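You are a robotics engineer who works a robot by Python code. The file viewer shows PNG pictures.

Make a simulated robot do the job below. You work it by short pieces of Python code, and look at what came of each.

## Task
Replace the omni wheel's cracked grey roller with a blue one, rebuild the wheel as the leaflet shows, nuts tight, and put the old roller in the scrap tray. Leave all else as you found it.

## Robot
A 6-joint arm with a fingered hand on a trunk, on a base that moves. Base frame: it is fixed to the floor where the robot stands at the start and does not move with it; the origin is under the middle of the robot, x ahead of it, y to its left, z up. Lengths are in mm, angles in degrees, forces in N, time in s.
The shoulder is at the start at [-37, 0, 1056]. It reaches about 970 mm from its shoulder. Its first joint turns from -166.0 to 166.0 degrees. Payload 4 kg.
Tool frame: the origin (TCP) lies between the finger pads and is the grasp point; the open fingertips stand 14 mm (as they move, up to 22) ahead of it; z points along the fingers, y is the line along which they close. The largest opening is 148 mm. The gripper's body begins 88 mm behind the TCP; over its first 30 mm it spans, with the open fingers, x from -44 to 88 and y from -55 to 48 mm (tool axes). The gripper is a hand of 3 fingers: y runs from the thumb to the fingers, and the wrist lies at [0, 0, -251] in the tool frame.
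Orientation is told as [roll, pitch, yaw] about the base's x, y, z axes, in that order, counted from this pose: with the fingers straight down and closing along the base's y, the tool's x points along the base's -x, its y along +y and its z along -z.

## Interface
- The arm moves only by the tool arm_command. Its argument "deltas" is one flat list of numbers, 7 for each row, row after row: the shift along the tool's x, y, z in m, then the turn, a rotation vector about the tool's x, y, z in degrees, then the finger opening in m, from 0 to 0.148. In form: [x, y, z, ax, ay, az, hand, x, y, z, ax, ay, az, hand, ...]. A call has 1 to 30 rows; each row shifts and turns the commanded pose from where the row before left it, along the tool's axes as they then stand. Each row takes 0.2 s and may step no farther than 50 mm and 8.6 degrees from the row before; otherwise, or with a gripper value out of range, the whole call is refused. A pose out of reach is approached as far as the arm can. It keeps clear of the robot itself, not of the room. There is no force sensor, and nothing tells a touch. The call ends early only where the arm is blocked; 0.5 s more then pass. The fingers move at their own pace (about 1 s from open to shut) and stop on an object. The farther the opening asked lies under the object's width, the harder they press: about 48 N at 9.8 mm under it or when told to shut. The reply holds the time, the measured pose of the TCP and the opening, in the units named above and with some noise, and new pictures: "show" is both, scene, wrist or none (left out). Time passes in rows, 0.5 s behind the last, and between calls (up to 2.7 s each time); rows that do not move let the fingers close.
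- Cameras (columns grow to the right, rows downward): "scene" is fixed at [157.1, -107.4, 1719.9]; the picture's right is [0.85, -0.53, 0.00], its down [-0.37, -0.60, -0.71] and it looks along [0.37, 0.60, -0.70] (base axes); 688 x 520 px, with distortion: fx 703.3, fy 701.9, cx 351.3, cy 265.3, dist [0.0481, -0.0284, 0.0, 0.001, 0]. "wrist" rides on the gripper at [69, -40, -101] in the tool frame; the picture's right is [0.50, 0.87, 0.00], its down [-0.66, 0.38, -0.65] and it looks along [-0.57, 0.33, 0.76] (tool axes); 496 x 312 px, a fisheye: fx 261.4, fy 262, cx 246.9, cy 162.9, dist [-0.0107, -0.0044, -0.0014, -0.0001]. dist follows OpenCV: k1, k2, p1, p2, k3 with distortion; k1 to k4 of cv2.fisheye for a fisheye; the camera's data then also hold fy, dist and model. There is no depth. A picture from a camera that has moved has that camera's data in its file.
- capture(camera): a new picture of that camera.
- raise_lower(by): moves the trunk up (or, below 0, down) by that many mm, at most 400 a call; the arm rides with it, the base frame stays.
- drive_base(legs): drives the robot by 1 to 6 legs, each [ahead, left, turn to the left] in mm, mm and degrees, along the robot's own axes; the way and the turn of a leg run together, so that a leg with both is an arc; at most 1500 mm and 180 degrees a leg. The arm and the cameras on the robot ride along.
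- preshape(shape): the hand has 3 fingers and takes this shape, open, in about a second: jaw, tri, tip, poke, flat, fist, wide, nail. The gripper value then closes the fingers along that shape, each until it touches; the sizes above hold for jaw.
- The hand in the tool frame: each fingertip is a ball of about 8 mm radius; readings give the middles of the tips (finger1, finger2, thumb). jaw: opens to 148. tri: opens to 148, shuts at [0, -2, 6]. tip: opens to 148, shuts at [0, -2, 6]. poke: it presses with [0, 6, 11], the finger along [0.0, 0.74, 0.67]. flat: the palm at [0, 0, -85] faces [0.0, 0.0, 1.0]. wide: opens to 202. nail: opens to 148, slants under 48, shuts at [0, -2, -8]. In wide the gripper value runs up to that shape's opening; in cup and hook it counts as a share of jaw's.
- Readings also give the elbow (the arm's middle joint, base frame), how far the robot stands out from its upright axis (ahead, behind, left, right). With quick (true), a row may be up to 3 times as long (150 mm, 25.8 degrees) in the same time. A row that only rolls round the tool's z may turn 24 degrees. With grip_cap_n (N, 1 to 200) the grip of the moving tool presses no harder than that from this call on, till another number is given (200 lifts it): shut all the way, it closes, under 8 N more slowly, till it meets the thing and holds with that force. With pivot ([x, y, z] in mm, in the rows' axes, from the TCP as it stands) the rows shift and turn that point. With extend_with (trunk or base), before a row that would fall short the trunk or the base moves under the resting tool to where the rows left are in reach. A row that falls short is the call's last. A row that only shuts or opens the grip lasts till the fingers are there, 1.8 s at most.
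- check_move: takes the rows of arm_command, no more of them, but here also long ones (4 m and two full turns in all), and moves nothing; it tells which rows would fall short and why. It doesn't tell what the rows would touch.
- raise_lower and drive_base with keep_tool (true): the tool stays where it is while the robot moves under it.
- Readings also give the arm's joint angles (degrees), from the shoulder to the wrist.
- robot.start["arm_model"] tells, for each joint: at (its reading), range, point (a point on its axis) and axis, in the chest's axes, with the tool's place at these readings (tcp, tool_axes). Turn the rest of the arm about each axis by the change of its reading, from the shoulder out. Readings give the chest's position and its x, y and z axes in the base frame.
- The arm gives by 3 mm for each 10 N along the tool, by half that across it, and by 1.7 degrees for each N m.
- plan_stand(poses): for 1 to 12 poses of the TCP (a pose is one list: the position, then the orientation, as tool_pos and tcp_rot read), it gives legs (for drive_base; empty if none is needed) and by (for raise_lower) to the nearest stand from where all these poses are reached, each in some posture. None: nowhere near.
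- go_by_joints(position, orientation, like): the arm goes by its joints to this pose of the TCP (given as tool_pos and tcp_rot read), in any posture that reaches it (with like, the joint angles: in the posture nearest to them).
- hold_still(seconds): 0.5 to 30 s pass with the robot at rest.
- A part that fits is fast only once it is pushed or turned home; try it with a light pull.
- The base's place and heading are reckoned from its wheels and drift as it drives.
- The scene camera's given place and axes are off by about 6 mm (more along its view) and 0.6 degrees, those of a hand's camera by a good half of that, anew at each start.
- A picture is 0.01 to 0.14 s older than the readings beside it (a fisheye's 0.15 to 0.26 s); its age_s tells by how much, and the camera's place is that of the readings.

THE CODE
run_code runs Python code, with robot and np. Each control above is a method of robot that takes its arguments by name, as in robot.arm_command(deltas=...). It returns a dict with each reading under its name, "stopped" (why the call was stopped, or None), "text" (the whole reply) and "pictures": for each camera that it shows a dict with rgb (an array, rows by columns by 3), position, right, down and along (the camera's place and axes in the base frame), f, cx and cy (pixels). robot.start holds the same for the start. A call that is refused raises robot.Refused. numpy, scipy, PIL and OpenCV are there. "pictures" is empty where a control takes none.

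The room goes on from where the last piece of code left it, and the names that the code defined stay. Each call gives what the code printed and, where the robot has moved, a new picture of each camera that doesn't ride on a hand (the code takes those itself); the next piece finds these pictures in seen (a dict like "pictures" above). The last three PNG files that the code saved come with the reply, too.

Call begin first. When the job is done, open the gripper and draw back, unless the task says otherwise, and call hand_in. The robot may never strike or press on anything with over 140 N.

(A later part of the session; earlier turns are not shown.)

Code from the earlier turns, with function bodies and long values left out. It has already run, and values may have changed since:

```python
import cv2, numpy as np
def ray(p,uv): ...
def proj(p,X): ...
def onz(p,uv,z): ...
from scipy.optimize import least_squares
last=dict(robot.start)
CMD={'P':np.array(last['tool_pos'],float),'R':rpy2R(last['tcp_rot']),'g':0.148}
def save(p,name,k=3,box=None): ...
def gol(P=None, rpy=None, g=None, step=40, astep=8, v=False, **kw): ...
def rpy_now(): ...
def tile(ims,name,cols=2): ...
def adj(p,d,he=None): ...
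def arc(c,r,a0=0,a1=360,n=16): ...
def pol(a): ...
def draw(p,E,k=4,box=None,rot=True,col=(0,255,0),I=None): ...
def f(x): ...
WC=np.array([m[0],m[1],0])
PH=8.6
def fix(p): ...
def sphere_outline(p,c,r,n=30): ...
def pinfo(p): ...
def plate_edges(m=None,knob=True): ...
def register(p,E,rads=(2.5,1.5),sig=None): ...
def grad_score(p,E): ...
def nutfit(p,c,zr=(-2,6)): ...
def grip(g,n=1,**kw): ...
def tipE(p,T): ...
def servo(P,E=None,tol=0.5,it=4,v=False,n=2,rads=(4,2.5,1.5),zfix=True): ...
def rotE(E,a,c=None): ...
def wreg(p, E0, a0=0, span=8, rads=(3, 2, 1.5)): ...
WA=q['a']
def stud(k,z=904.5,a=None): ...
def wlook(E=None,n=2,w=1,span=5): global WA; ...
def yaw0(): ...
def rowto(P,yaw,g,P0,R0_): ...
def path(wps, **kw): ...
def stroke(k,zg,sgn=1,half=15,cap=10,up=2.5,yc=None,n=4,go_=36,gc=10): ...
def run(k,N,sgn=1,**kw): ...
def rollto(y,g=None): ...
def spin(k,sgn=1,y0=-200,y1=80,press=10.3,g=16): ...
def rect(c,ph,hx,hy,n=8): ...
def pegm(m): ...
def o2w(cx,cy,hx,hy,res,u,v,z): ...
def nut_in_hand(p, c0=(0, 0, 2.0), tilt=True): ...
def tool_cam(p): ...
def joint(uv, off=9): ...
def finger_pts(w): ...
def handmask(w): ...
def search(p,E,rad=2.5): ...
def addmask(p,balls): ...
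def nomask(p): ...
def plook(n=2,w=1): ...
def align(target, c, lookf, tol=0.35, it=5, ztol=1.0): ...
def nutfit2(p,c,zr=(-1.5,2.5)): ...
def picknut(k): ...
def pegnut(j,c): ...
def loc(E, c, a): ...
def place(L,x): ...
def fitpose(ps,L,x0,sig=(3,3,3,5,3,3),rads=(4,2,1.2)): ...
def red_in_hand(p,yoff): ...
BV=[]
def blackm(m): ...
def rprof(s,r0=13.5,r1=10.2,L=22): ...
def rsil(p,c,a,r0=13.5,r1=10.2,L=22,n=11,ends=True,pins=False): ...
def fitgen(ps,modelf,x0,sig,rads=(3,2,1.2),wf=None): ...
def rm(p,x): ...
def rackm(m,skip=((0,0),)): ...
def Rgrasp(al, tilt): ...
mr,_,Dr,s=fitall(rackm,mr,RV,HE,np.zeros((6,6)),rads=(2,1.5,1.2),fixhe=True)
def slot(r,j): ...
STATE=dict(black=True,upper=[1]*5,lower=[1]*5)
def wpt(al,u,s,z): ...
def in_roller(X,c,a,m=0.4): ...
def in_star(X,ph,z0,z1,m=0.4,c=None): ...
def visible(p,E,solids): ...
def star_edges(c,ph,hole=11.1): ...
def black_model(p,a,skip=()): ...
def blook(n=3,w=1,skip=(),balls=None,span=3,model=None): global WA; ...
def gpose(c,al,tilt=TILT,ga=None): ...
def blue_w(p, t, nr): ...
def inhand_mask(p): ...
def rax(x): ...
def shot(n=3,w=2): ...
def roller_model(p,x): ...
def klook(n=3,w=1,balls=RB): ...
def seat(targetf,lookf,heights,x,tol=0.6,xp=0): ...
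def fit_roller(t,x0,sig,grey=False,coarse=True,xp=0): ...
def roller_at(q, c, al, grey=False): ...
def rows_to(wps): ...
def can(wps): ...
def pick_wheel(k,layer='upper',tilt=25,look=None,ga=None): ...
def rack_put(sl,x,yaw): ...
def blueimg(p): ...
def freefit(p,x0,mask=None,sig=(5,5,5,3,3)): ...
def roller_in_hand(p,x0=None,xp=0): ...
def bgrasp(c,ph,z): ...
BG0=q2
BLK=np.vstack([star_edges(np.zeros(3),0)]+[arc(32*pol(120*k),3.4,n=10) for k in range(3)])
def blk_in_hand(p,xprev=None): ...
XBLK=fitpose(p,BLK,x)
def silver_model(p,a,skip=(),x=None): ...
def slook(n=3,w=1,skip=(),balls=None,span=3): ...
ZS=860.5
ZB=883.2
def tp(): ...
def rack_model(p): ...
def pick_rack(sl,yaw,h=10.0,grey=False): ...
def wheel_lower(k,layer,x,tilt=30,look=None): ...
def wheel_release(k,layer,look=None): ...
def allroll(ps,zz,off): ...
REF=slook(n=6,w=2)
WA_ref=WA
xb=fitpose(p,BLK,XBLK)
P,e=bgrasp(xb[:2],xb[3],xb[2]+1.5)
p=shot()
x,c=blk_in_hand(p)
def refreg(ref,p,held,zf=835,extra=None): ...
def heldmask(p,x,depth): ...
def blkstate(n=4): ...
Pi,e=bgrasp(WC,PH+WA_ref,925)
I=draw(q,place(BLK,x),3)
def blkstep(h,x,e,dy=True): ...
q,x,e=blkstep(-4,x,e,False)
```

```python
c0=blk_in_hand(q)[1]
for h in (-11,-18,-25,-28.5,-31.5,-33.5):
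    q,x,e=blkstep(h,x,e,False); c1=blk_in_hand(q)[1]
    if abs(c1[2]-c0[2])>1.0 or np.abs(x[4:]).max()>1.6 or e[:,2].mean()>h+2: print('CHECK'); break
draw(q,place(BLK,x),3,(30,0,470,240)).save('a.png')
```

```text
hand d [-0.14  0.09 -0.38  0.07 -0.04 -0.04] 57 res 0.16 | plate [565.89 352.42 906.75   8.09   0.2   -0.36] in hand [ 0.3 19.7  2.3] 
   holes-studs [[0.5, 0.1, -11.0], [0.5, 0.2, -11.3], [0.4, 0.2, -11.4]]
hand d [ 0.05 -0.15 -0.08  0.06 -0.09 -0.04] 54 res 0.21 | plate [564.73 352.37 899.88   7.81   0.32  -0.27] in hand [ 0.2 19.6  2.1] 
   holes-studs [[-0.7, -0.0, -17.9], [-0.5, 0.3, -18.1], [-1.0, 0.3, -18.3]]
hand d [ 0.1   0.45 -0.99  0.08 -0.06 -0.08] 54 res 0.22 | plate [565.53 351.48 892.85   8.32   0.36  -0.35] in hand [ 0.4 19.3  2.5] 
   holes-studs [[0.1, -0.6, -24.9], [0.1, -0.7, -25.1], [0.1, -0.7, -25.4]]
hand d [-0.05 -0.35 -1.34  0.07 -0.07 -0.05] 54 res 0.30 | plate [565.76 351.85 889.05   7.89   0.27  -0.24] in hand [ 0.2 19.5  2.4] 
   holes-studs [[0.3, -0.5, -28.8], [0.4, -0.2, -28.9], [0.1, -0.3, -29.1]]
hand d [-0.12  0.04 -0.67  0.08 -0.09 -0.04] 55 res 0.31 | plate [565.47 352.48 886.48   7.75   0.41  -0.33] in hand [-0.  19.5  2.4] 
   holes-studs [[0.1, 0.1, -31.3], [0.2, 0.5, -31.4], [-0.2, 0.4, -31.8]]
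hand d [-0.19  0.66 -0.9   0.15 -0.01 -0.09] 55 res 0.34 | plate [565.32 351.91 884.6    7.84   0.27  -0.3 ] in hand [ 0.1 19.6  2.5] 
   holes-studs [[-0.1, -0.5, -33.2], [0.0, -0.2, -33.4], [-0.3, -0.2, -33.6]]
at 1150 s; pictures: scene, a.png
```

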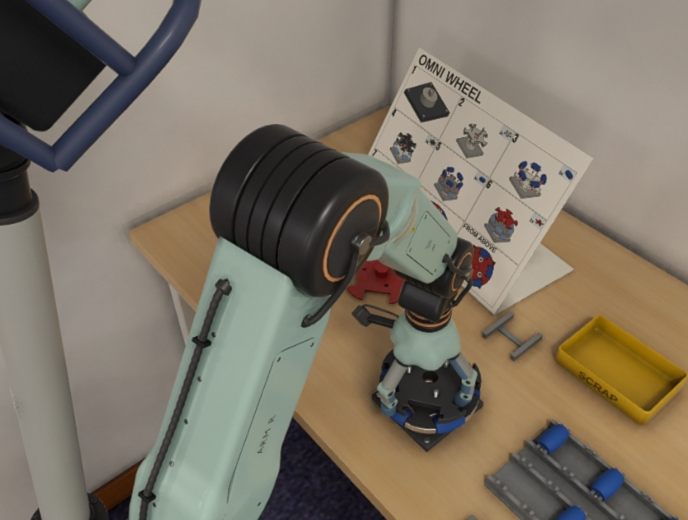

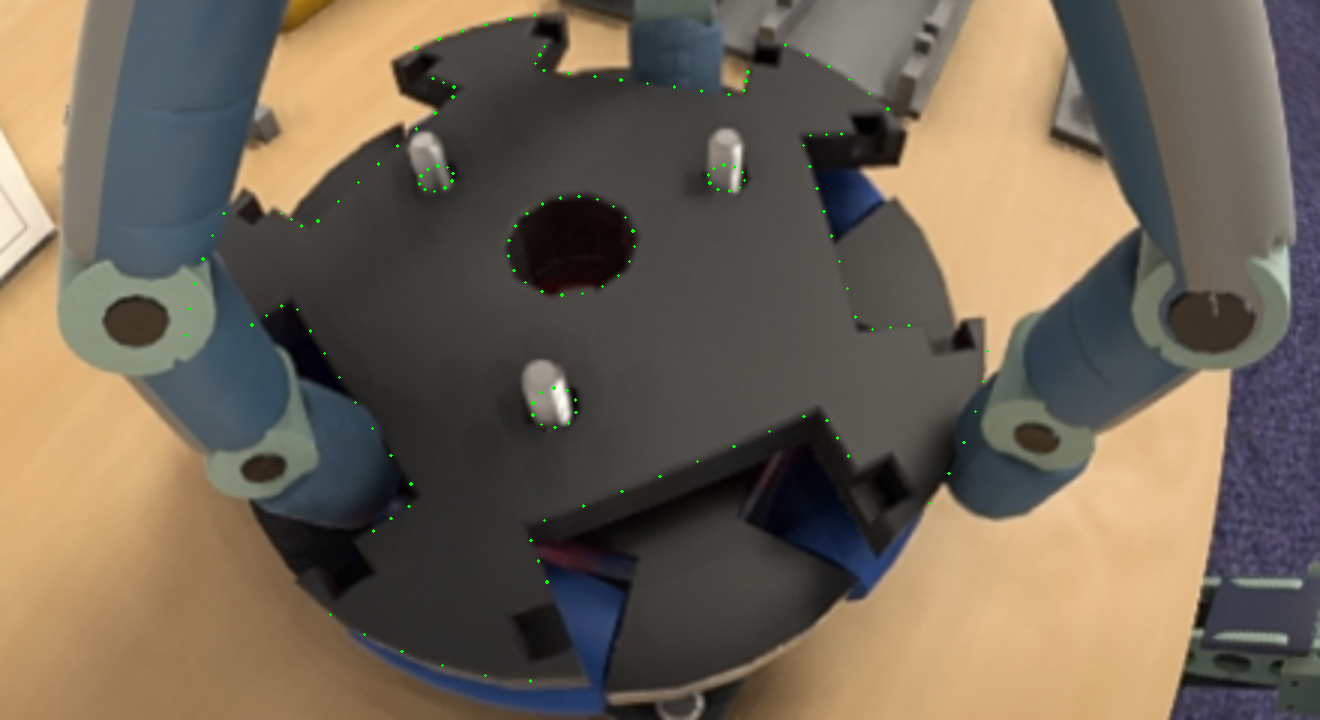

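```python
gol(CMD['P']+[0,0,-2.3],step=1.2); q,x,e=blkstate()
grip(122); STATE['black']=True; q=blook(); print(q['d'],WA)
ia=draw(BG0,BG0['E'][:1],3,(130,0,400,240)); ib=draw(q,q['E'],3,(130,0,400,240))
gol(CMD['P']+[0,0,30],step=8); gol([565,352,930],g=148); BV2=[]
for y in (-82,-190,30):
    rollto(y); BV2.append(blook())
def studh(ps):
    xs=fitgen(ps,lambda p,x: np.vstack([arc(wpt(PH+p['a']+120*k,32,0,ZB+x[2+k])+[x[0],x[1],0],2.5,n=8) for k in range(3)]),[0,0,12,12,12],[1,1,3,3,3],(2,1.2)); return xs
print('now',studh(BV2))
STATE['upper']=[1]*5; old=[wreg(p,black_model(p,2.9),2.9,2) for p in BV]; STATE['upper']=[0]*5; print('before',studh(old))
tile([ia,ib],'a.png')
```

```text
hand d [ 0.06  0.32 -0.92  0.1  -0.05 -0.08] 54 res 0.37 | plate [565.32 352.05 882.93   7.81   0.41  -0.24] in hand [ 0.2 19.6  2.3] 
   holes-studs [[-0.1, -0.3, -34.9], [0.0, 0.1, -35.0], [-0.4, 0.0, -35.3]]
[ 0.1   0.62 -0.01 -0.   -0.    0.  ] -0.7563601064328228
now [-0.01  0.49 12.34 12.06 12.48]
before [-0.09 -0.02 12.14 12.27 12.2 ]
at 1159 s; pictures: scene, a.png
```

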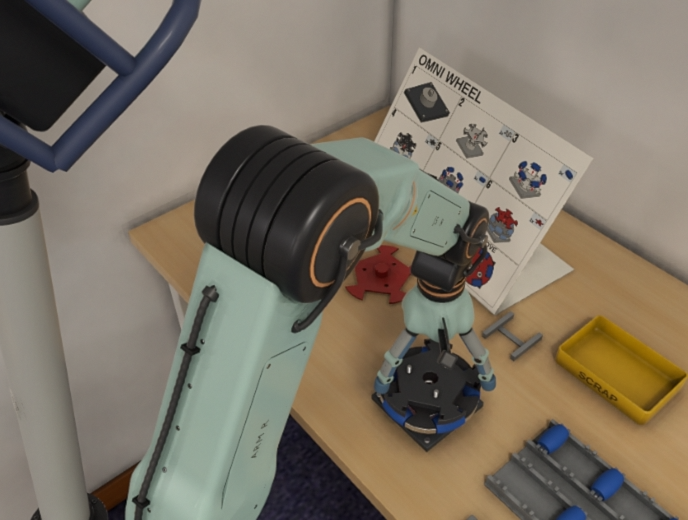

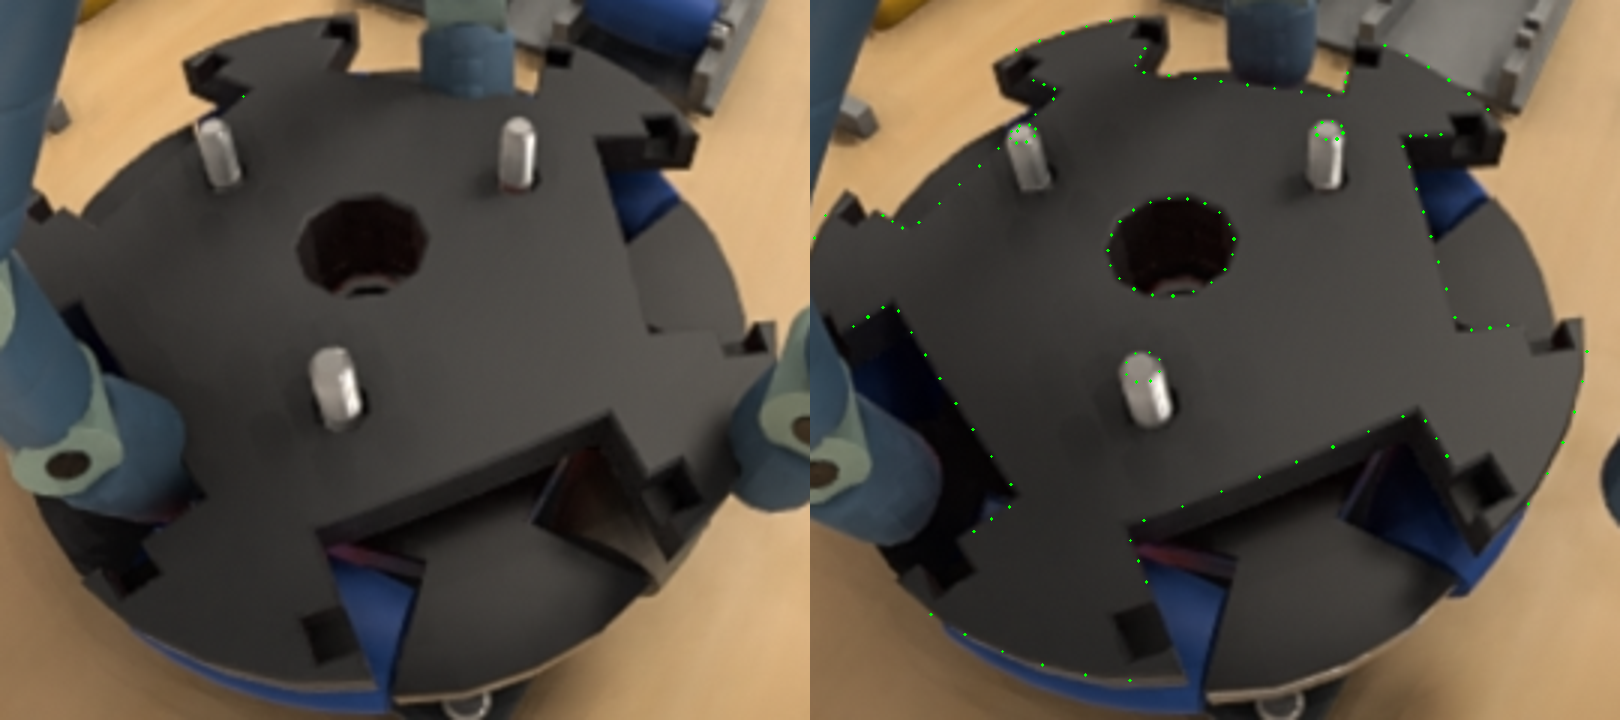

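```python
gol([565,352,945],g=48)
x,I1=pick_rack((1,0),mr[2]); ok,x,I=wheel_lower(0,'upper',x,tilt=28); I.save('a.png'); print(ok)
```

```text
found [ 0.15 -0.27  0.56  0.3   0.64] hand [-0.07 -0.7  20.37]
found [-0.03 -0.31  0.67  0.23  0.9 ] hand [ 0.67 -1.21  7.61]
found [ 0.   -0.34  0.72  0.15  0.78] hand [0.34 0.11 0.1 ]
32.0 [[18.8, 12.4, 5.3], [-17.6, 11.6, 4.9], [0.2, -23.0, 6.2]]
in hand [ 0.55 -5.85 10.75 -0.34 -1.05] 31.2
[ 0.19  1.26 -0.29 -0.01 -0.   -0.01] -1.1262145052016643 [ 0.91 -6.07 10.15 -0.39 -2.03]
 h 15.5 axial,side,z [ 1.02  0.25 15.45] ang 0.4 in hand [ 0.8 -6.  10.5  0.4 -1.2] w 31.9
 h 15.5 axial,side,z [ 1.01  0.2  15.54] ang 0.4 in hand [ 0.8 -5.9 10.5  0.3 -1.1] w 31.9
 h 15.5 axial,side,z [-1.4  -0.41 15.58] ang 0.6 in hand [ 0.9 -6.1 10.   0.1 -1.4] w 31.9
 h 15.5 axial,side,z [ 0.34  0.06 15.34] ang 0.9 in hand [ 0.9 -6.  10.2 -0.2 -1.4] w 31.9
 h 11 axial,side,z [ 0.45  0.34 10.51] ang -0.5 in hand [ 0.7 -5.8 10.7  0.7 -0.1] w 31.9
 h 7 axial,side,z [-0.31  1.27  6.68] ang -0.6 in hand [ 0.6 -5.8 10.7  0.9 -0.6] w 31.9
 h 7 axial,side,z [0.92 0.48 6.64] ang 0.3 in hand [ 0.4 -5.8 10.8  0.3 -1.1] w 31.9
 h 3.5 axial,side,z [0.91 0.73 3.75] ang -0.3 in hand [ 0.2 -5.6 11.2  0.6 -0.6] w 31.9
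 h 3.5 axial,side,z [0.77 0.58 2.12] ang 0.2 in hand [ 0.3 -5.5 11.1  0.4 -0.9] w 31.9
 h 1.0 axial,side,z [-0.05  0.82  0.78] ang 0.1 in hand [ 0.2 -5.5 11.7  0.5 -1. ] w 29.4
 h 1.0 axial,side,z [0.27 0.06 0.78] ang 0.7 in hand [ 1.1 -5.3 10.8  0.1 -1.7] w 28.2
True
at 1188 s; pictures: scene, a.png
```

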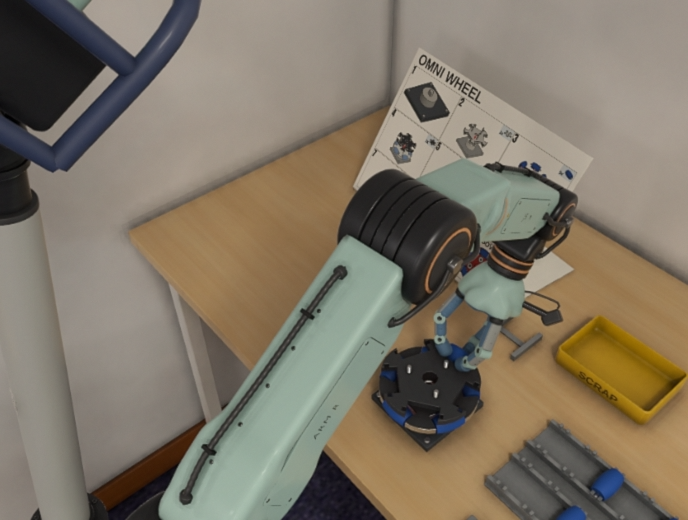

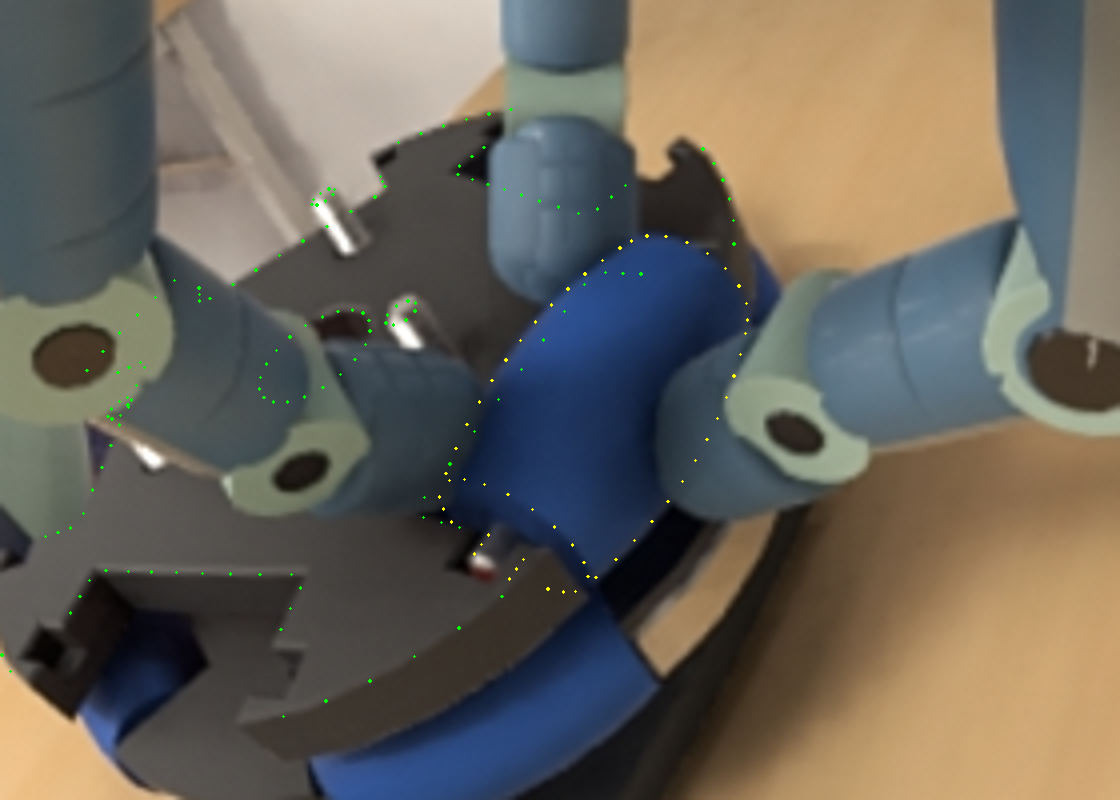

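```python
import inspect
r,I=wheel_release(0,'upper'); save(I,'a.png') if False else None
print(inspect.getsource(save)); print(type(I), mr)
```

```text
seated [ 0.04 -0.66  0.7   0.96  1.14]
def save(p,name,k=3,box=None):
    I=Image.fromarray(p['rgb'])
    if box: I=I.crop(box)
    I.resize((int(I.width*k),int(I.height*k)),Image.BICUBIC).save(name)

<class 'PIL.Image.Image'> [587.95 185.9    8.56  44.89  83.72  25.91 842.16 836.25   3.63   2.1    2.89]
at 1192 s; pictures: scene
```

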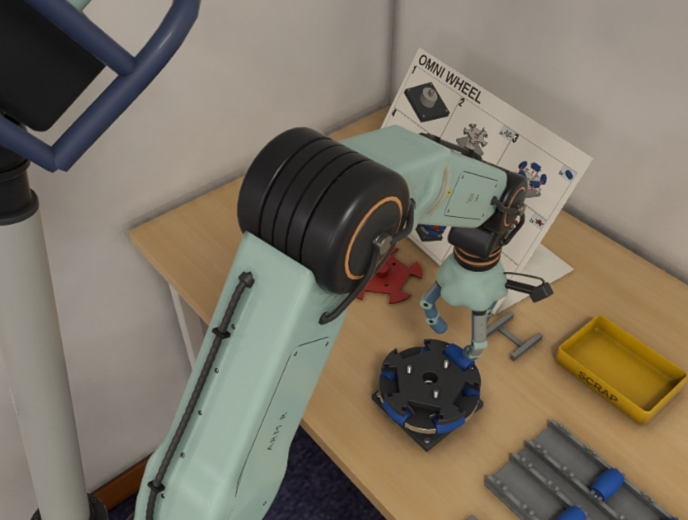

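```python
I.save('a.png'); print(rpy_now(), CMD)
x,I2=pick_rack((0,2),mr[2]); I2.save('b.png')
```

```text
[ 0.    0.   97.47] {'P': array([626.33, 359.6 , 945.  ]), 'R': array([[ 0.13, -0.99, -0.  ],
       [-0.99, -0.13,  0.  ],
       [ 0.  ,  0.  , -1.  ]]), 'g': 0.048}
found [0.3  0.12 0.68 0.4  0.67] hand [-1.54  0.63 20.37]
found [0.26 0.02 0.74 0.32 0.95] hand [ 0.54 -0.51  8.5 ]
found [ 0.26 -0.03  0.74  0.06  0.8 ] hand [-0.03 -0.23  0.02]
32.2 [[17.8, 10.4, 4.6], [-18.0, 12.5, 4.8], [0.0, -24.4, 5.9]]
in hand [ 0.09 -7.03 11.14  0.5  -0.76] 31.2
at 1205 s; pictures: scene, a.png, b.png
```

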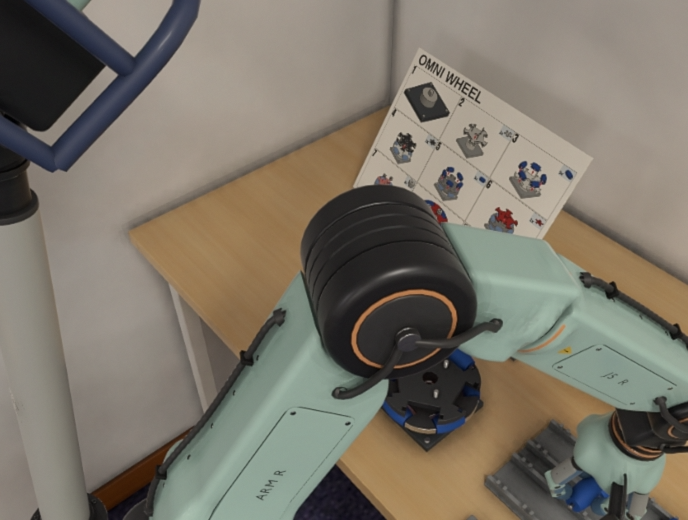

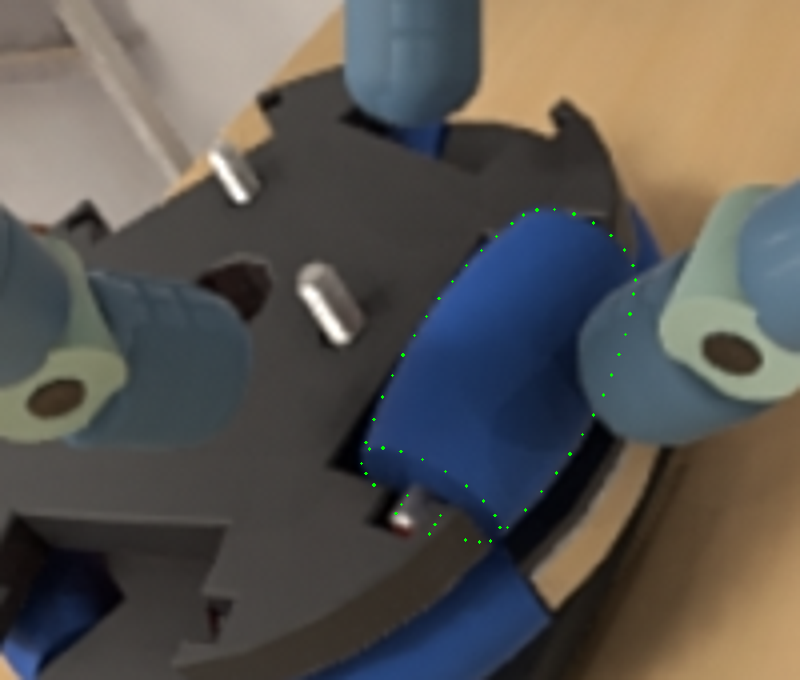

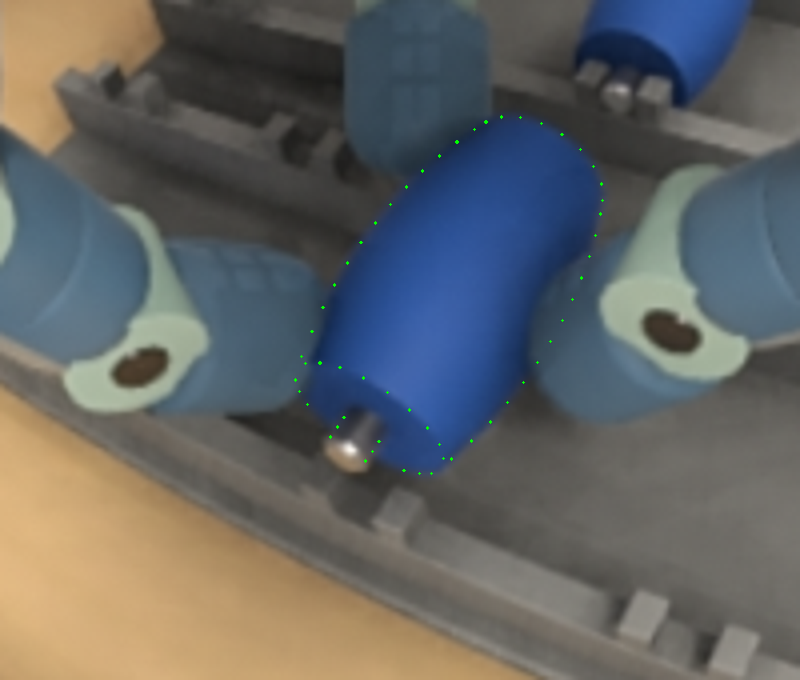

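```python
ok,x,I=wheel_lower(4,'upper',x,tilt=28); print(ok,x); I.save('a.png')
```

```text
[-0.08  0.02 -0.02 -0.01  0.01  0.  ] -0.9044434463385171 [ 0.26 -7.17 11.49 -0.21 -0.83]
 h 15.5 axial,side,z [ 0.26 -0.18 15.75] ang -0.0 in hand [ 0.5 -7.2 11.1  0.  -0.8] w 31.2
 h 11 axial,side,z [ 0.61  0.27 10.25] ang 0.2 in hand [ 0.3 -7.1 11.6 -0.1 -0.3] w 31.2
 h 11 axial,side,z [ 0.44  0.12 10.63] ang 0.6 in hand [ 0.5 -7.1 11.3 -0.3 -0.8] w 31.2
 h 7 axial,side,z [-0.44  0.51  7.87] ang 0.4 in hand [ 0.4 -7.  11.3 -0.3 -0.6] w 31.2
 h 3.5 axial,side,z [0.69 0.15 1.63] ang 0.4 in hand [ 0.2 -7.5 12.4 -0.9  0.2] w 30.9
 h 3.5 axial,side,z [-0.84 -0.81  3.39] ang -0.3 in hand [ 0.5 -7.  11.6  0.  -0.4] w 30.8
 h 1.0 axial,side,z [0.41 0.19 0.33] ang 0.0 in hand [ 0.6 -7.  11.9  0.  -1.2] w 27.4
True [ 0.62 -7.02 11.86  0.02 -1.24]
at 1217 s; pictures: scene, a.png
```

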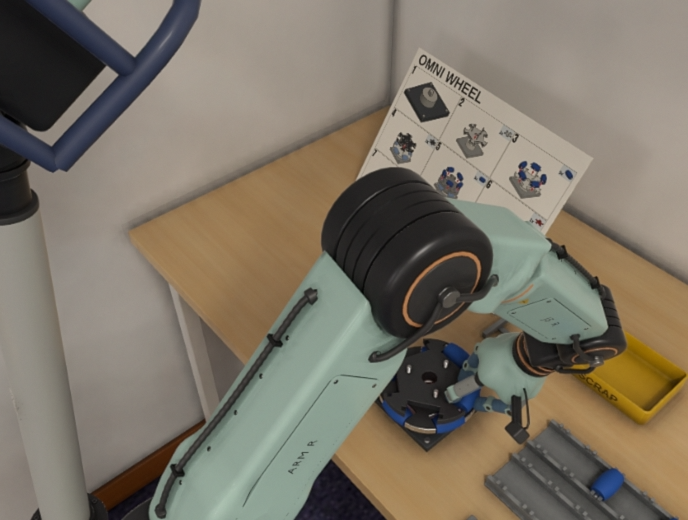

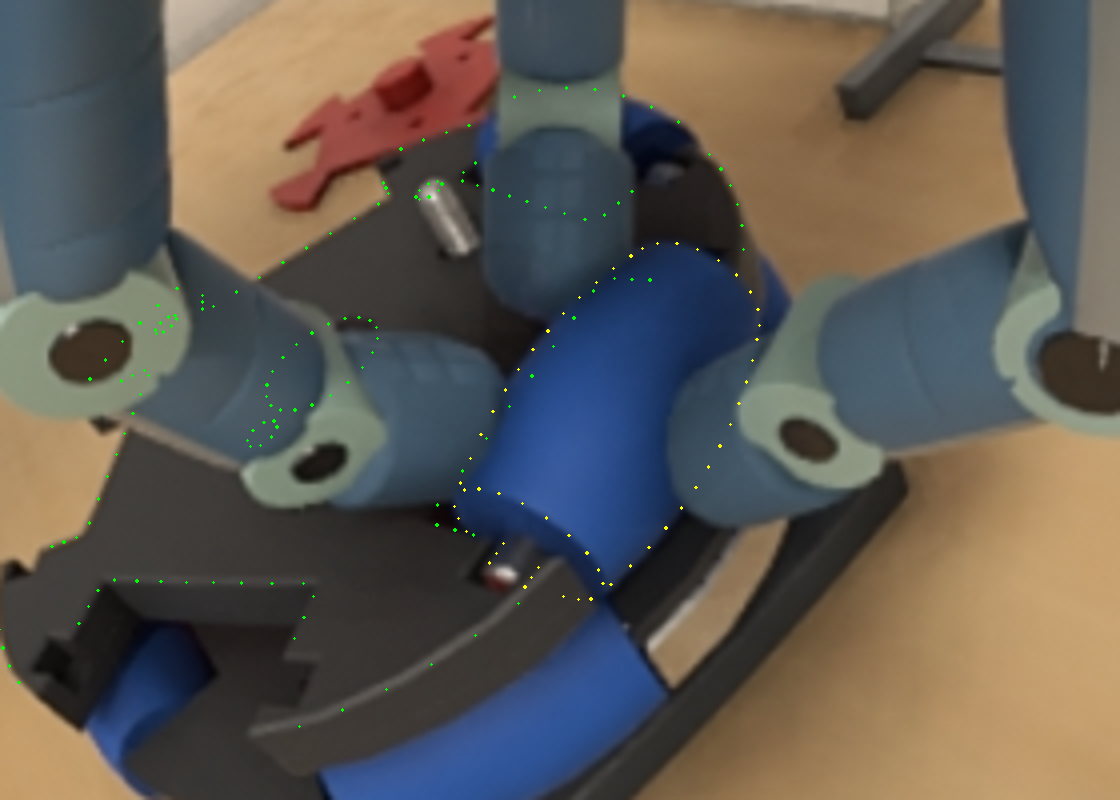

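```python
r,I=wheel_release(4,'upper'); I.save('a.png')
assert np.abs(r[:3]).max()<2
x,I2=pick_rack((0,4),mr[2]); I2.save('b.png')
```

```text
seated [ 0.06 -0.17  1.02  0.43  1.02]
found [0.02 0.37 0.52 0.52 0.57] hand [-1.32 -0.27 21.51]
found [-0.13  0.21  0.74  0.42  0.73] hand [0.35 0.48 6.6 ]
found [-0.15  0.22  0.8   0.28  0.81] hand [-0.76 -0.84  0.22]
31.3 [[19.5, 11.7, 5.3], [-19.2, 11.4, 4.8], [-0.1, -23.6, 6.6]]
in hand [-0.08 -6.04 11.08 -0.05 -1.45] 31.3
at 1233 s; pictures: scene, a.png, b.png
```

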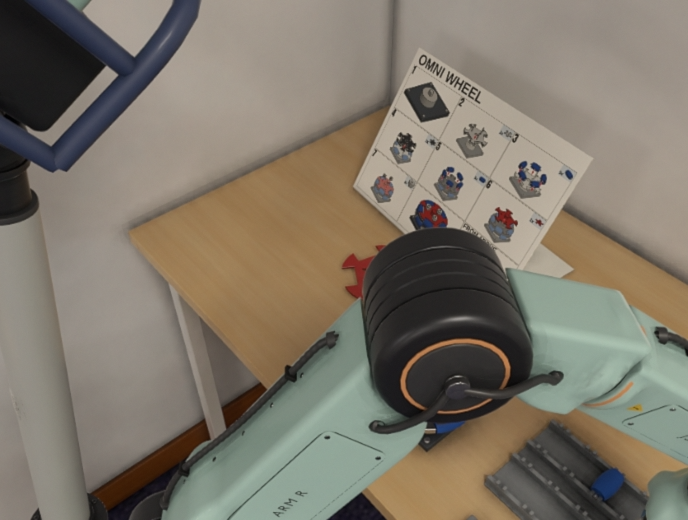

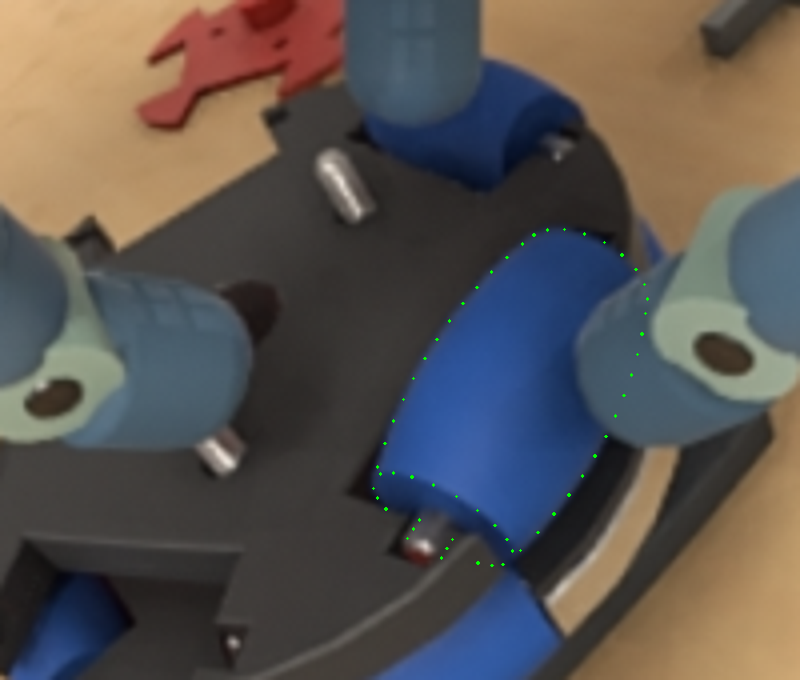

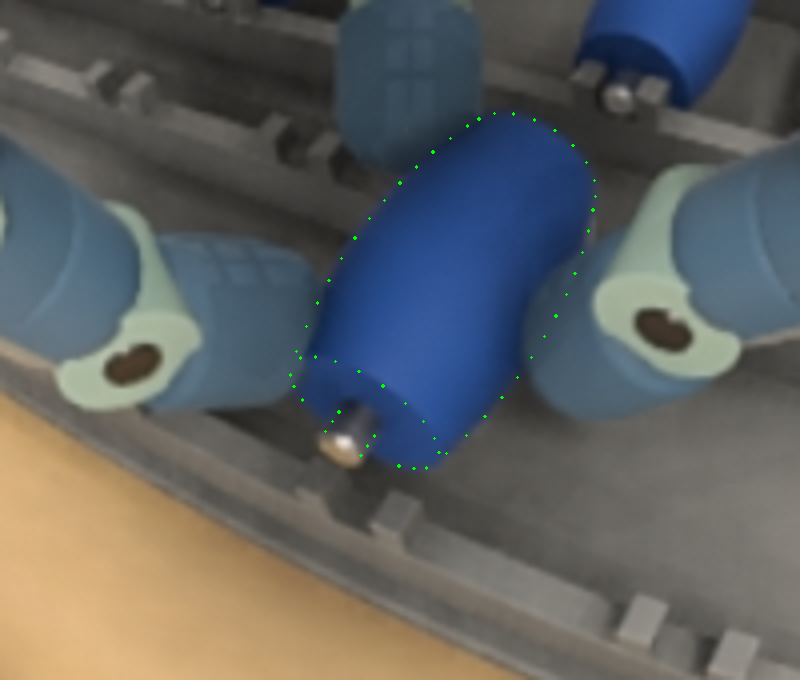

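```python
ok,x,I=wheel_lower(3,'upper',x,tilt=25); print(ok,x); I.save('a.png')
```

```text
[-0.06 -1.23  0.45 -0.01 -0.02 -0.  ] -0.8155860672133047 [ 0.21 -6.21 10.83  1.04 -1.59]
 h 15.5 axial,side,z [ 0.91  0.98 15.62] ang -0.0 in hand [ 0.2 -6.1 11.1  0.8 -1.7] w 31.2
 h 15.5 axial,side,z [-0.75  0.13 15.43] ang -0.3 in hand [ 0.3 -6.1 11.2  1.1 -2.1] w 31.2
 h 15.5 axial,side,z [-0.83  0.07 15.57] ang -0.2 in hand [ 0.3 -6.2 11.   0.9 -2.2] w 31.2
 h 15.5 axial,side,z [ 0.37 -0.8  15.84] ang 0.1 in hand [ 0.5 -6.3 10.7  0.7 -2.4] w 31.2
 h 11 axial,side,z [ 0.66 -0.25 11.07] ang -0.3 in hand [ 0.  -6.  11.4  0.8 -1.9] w 31.7
 h 11 axial,side,z [0.22 0.79 9.99] ang -0.3 in hand [ 0.2 -6.1 11.1  1.  -2. ] w 31.7
 h 7 axial,side,z [-0.18  0.62  6.37] ang -0.6 in hand [ 0.1 -6.1 11.2  0.9 -1.9] w 31.7
 h 7 axial,side,z [-0.56  0.44  6.76] ang 0.1 in hand [ 0.6 -6.1 10.8  0.3 -2.3] w 31.8
 h 3.5 axial,side,z [-0.5  -0.25  2.48] ang 0.6 in hand [ 1.  -6.  12.3 -0.5 -1.7] w 28.3
 h 1.0 axial,side,z [-0.17 -0.45  0.64] ang 0.0 in hand [ 1.  -7.  12.5 -0.3 -1.3] w 28.8
True [ 1.02 -6.99 12.52 -0.27 -1.25]
at 1248 s; pictures: scene, a.png
```

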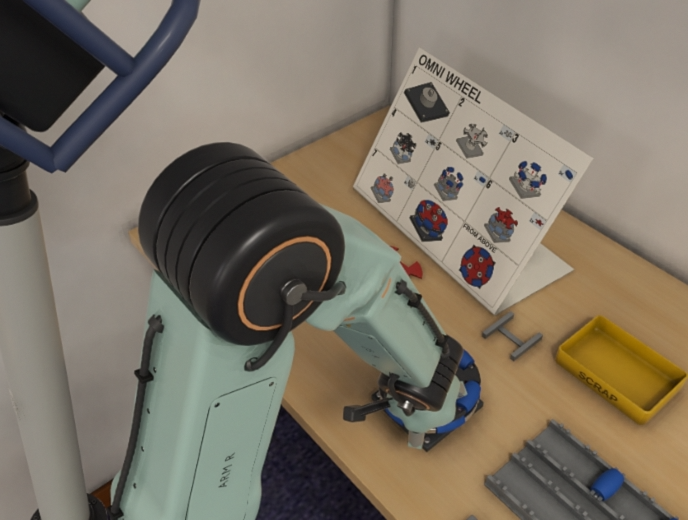

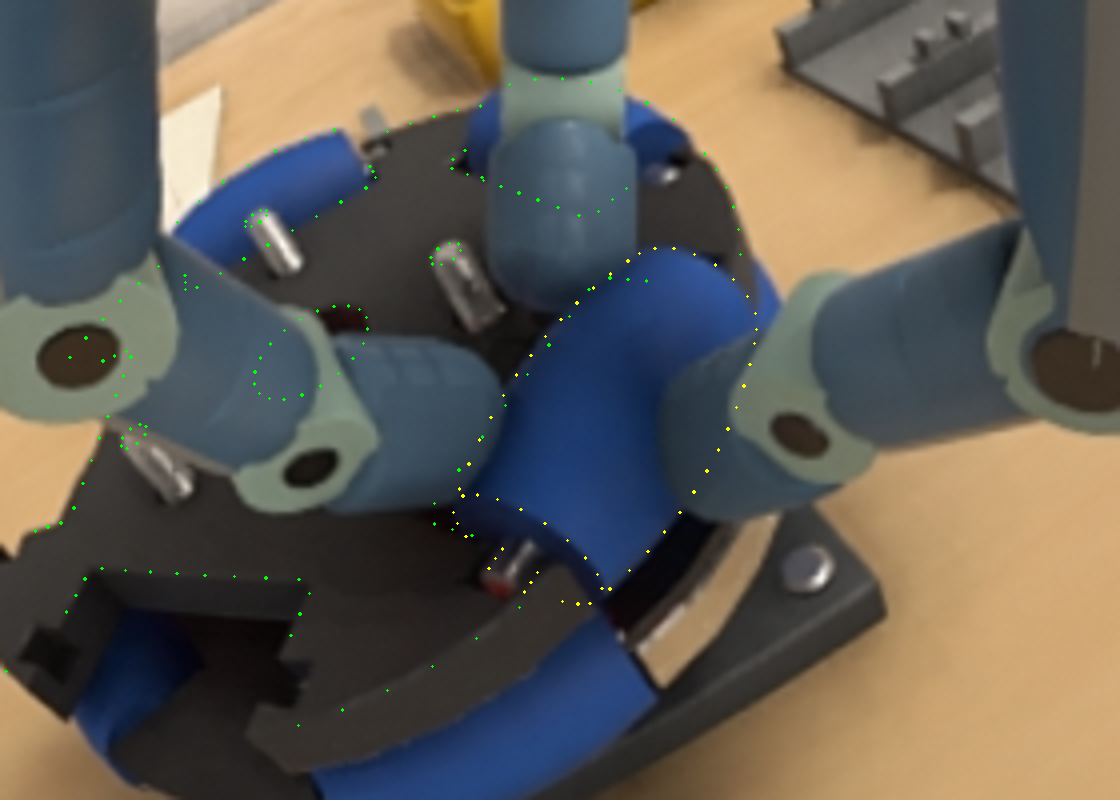

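```python
r,I=wheel_release(3,'upper'); I.save('a.png')
assert np.abs(r[:3]).max()<2
x,I2=pick_rack((1,4),mr[2]-180); I2.save('b.png')
```

```text
seated [-0.03 -0.61  1.36  0.74  1.16]
found [ 0.02 -0.02  1.    0.87  1.32] hand [ 0.84  0.48 22.04]
found [0.18 0.12 1.18 0.5  1.2 ] hand [0.25 0.65 6.19]
found [0.34 0.18 1.3  0.59 1.19] hand [-0.14 -0.66 -0.43]
30.9 [[17.7, 10.9, 5.0], [-18.7, 10.9, 3.9], [-0.6, -23.7, 6.0]]
in hand [-0.11 -6.59 10.32 -0.87 -2.  ] 31.5
at 1267 s; pictures: scene, a.png, b.png
```

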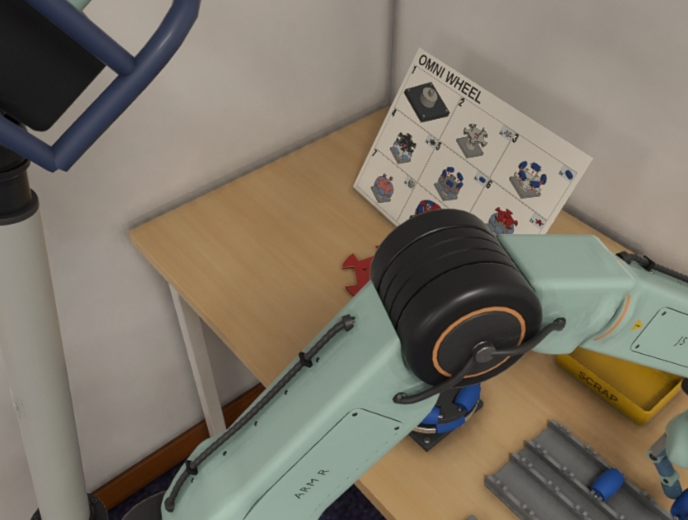

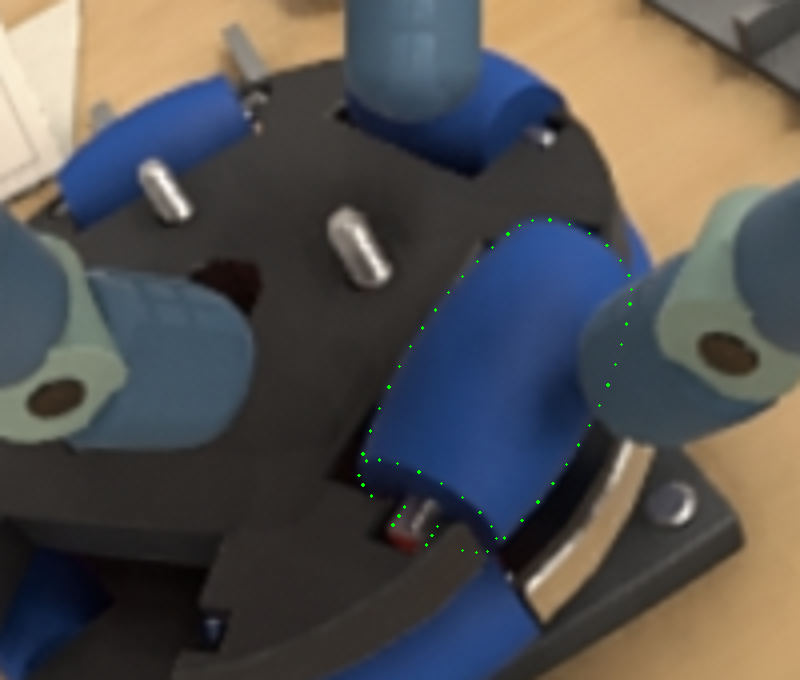

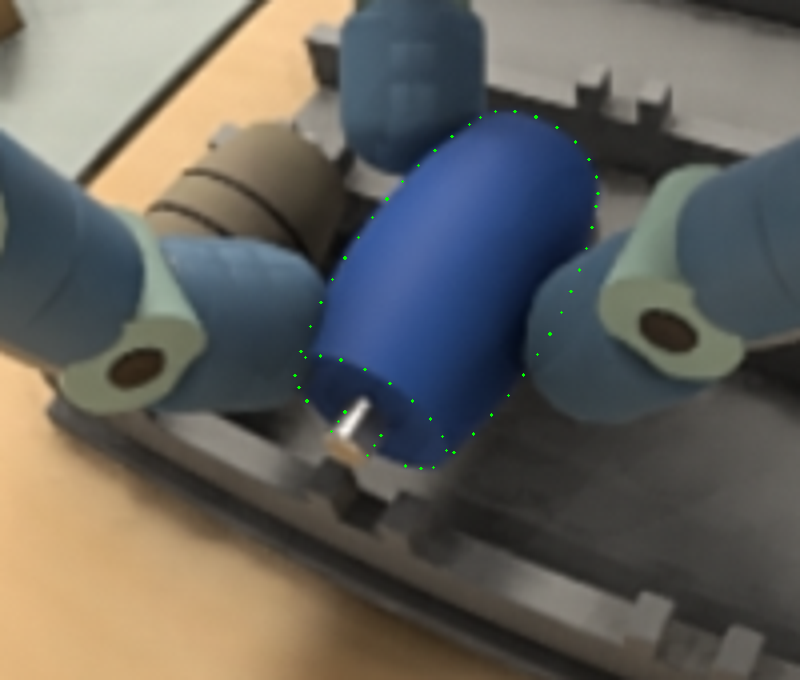

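```python
ok,x,I=wheel_lower(1,'upper',x,tilt=28); print(ok,x); I.save('a.png')
```

```text
[-0.27  0.35 -0.33 -0.04  0.01 -0.  ] -0.5868876541358596 [ 0.23 -6.45 10.9  -0.84 -2.64]
 h 15.5 axial,side,z [-0.67 -0.45 15.2 ] ang 1.2 in hand [ 0.1 -6.5 10.8 -0.6 -1.8] w 31.8
 h 15.5 axial,side,z [ 0.53  0.12 15.33] ang 1.4 in hand [ 0.3 -6.5 10.7 -0.7 -2.3] w 31.8
 h 11 axial,side,z [-0.63  0.12 10.88] ang 1.5 in hand [ 0.7 -6.7 10.2 -0.3 -2.9] w 31.8
 h 11 axial,side,z [ 0.04 -0.23 10.81] ang 1.1 in hand [ 0.5 -6.6 11.2  0.1 -2.9] w 30.4
 h 7 axial,side,z [-0.29  0.12  7.49] ang 0.1 in hand [ 0.5 -6.3 11.2  0.7 -1.8] w 30.0
 h 3.5 axial,side,z [-0.05 -0.27  2.51] ang 0.9 in hand [ 0.2 -6.4 11.5 -0.1 -2.1] w 29.5
 h 1.0 axial,side,z [0.22 0.23 0.48] ang -0.2 in hand [-0.4 -6.1 12.3  0.9 -1.7] w 29.3
True [-0.39 -6.14 12.31  0.86 -1.73]
at 1282 s; pictures: scene, a.png
```

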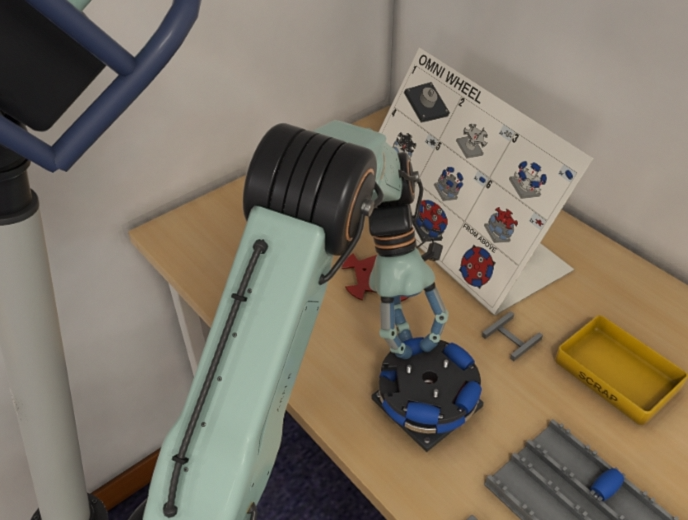

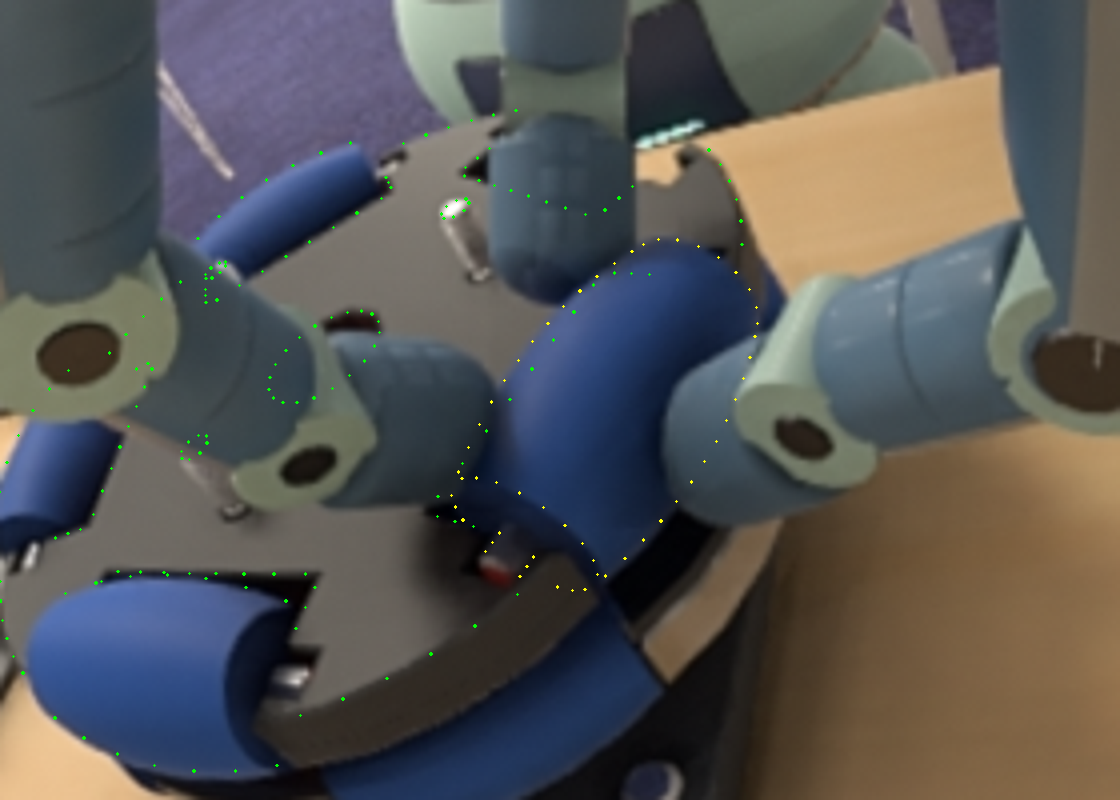

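```python
r,I=wheel_release(1,'upper'); I.save('a.png')
assert np.abs(r[:3]).max()<2
x,I2=pick_rack((1,2),mr[2]-180); I2.save('b.png')
```

```text
seated [-0.3  -0.38  0.79  0.81  0.92]
found [0.29 0.59 0.83 0.24 0.78] hand [-0.04 -1.11 22.01]
found [0.23 0.57 0.67 0.26 0.69] hand [-0.1   0.48  6.92]
found [0.32 0.7  0.86 0.06 0.57] hand [ 0.05 -0.8   0.14]
33.1 [[18.5, 11.6, 4.9], [-18.5, 11.8, 4.5], [-0.2, -24.3, 5.5]]
in hand [-0.11 -5.84 11.2  -1.26 -0.67] 31.0
at 1299 s; pictures: scene, a.png, b.png
```

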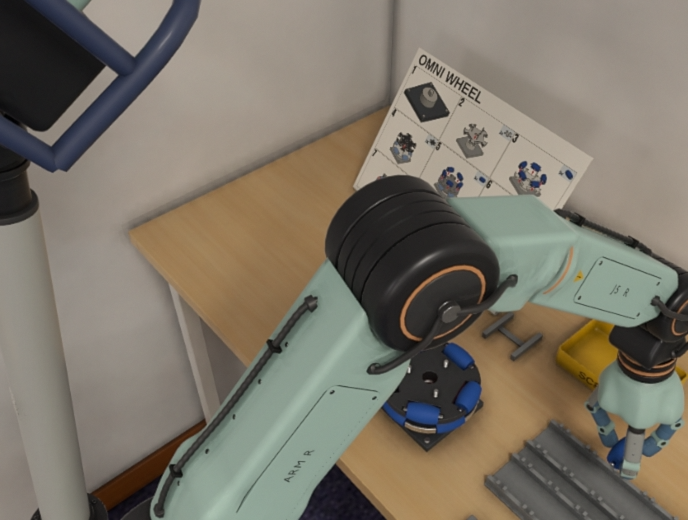

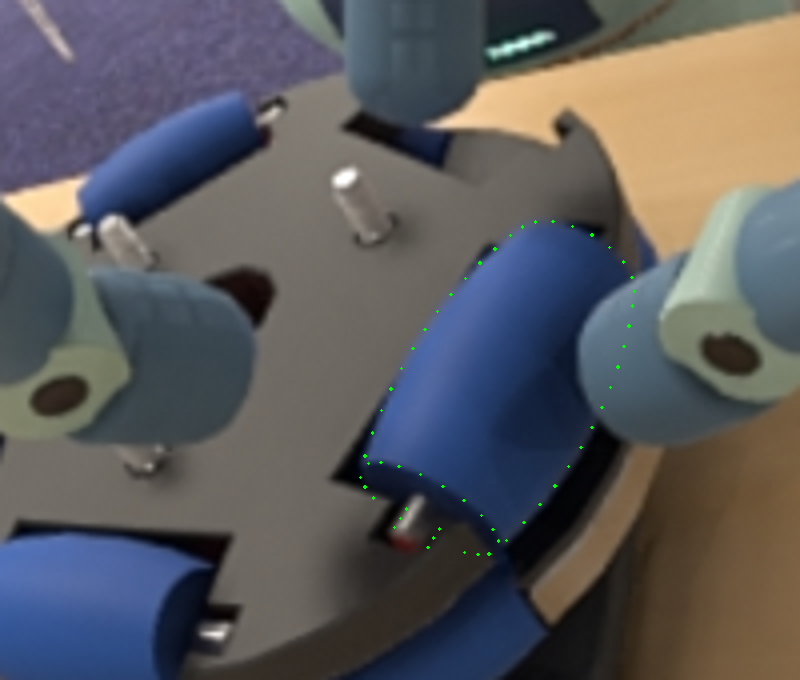

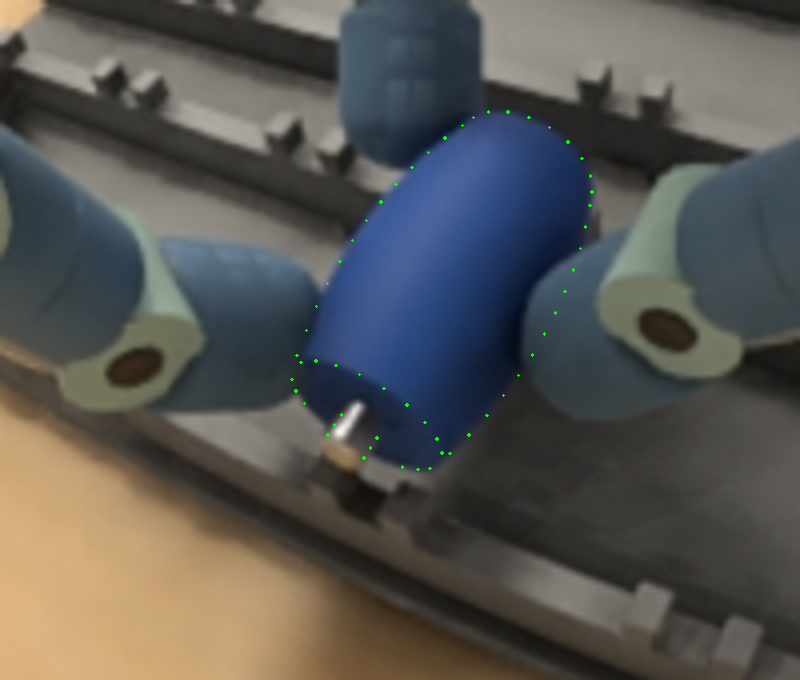

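```python
ok,x,I=wheel_lower(2,'upper',x,tilt=28); print(ok,x); I.save('a.png')
```

```text
[-1.03  0.08 -0.02 -0.02  0.01 -0.  ] -0.4171483408408362 [ 0.18 -6.19 10.67 -1.07 -1.45]
 h 15.5 axial,side,z [ 1.59  1.39 15.77] ang 1.6 in hand [-0.  -6.1 11.1 -0.8 -1.5] w 31.0
 h 15.5 axial,side,z [-0.97 -0.29 15.68] ang 1.4 in hand [ 0.1 -6.1 10.9 -1.1 -1.6] w 31.0
 h 15.5 axial,side,z [ 0.09 -0.31 15.54] ang 1.4 in hand [ 0.  -6.1 11.1 -1.2 -1.5] w 31.0
 h 11 axial,side,z [-0.18 -0.17 11.15] ang 0.9 in hand [ 0.1 -6.  11.  -0.7 -1.4] w 31.6
 h 7 axial,side,z [ 1.46 -3.82  8.21] ang -1.2 in hand [-0.3 -8.2  9.4  1.6 -1. ] w 28.7
SHIFTED
False [-0.31 -8.18  9.41  1.56 -1.  ]
at 1311 s; pictures: scene, a.png
```

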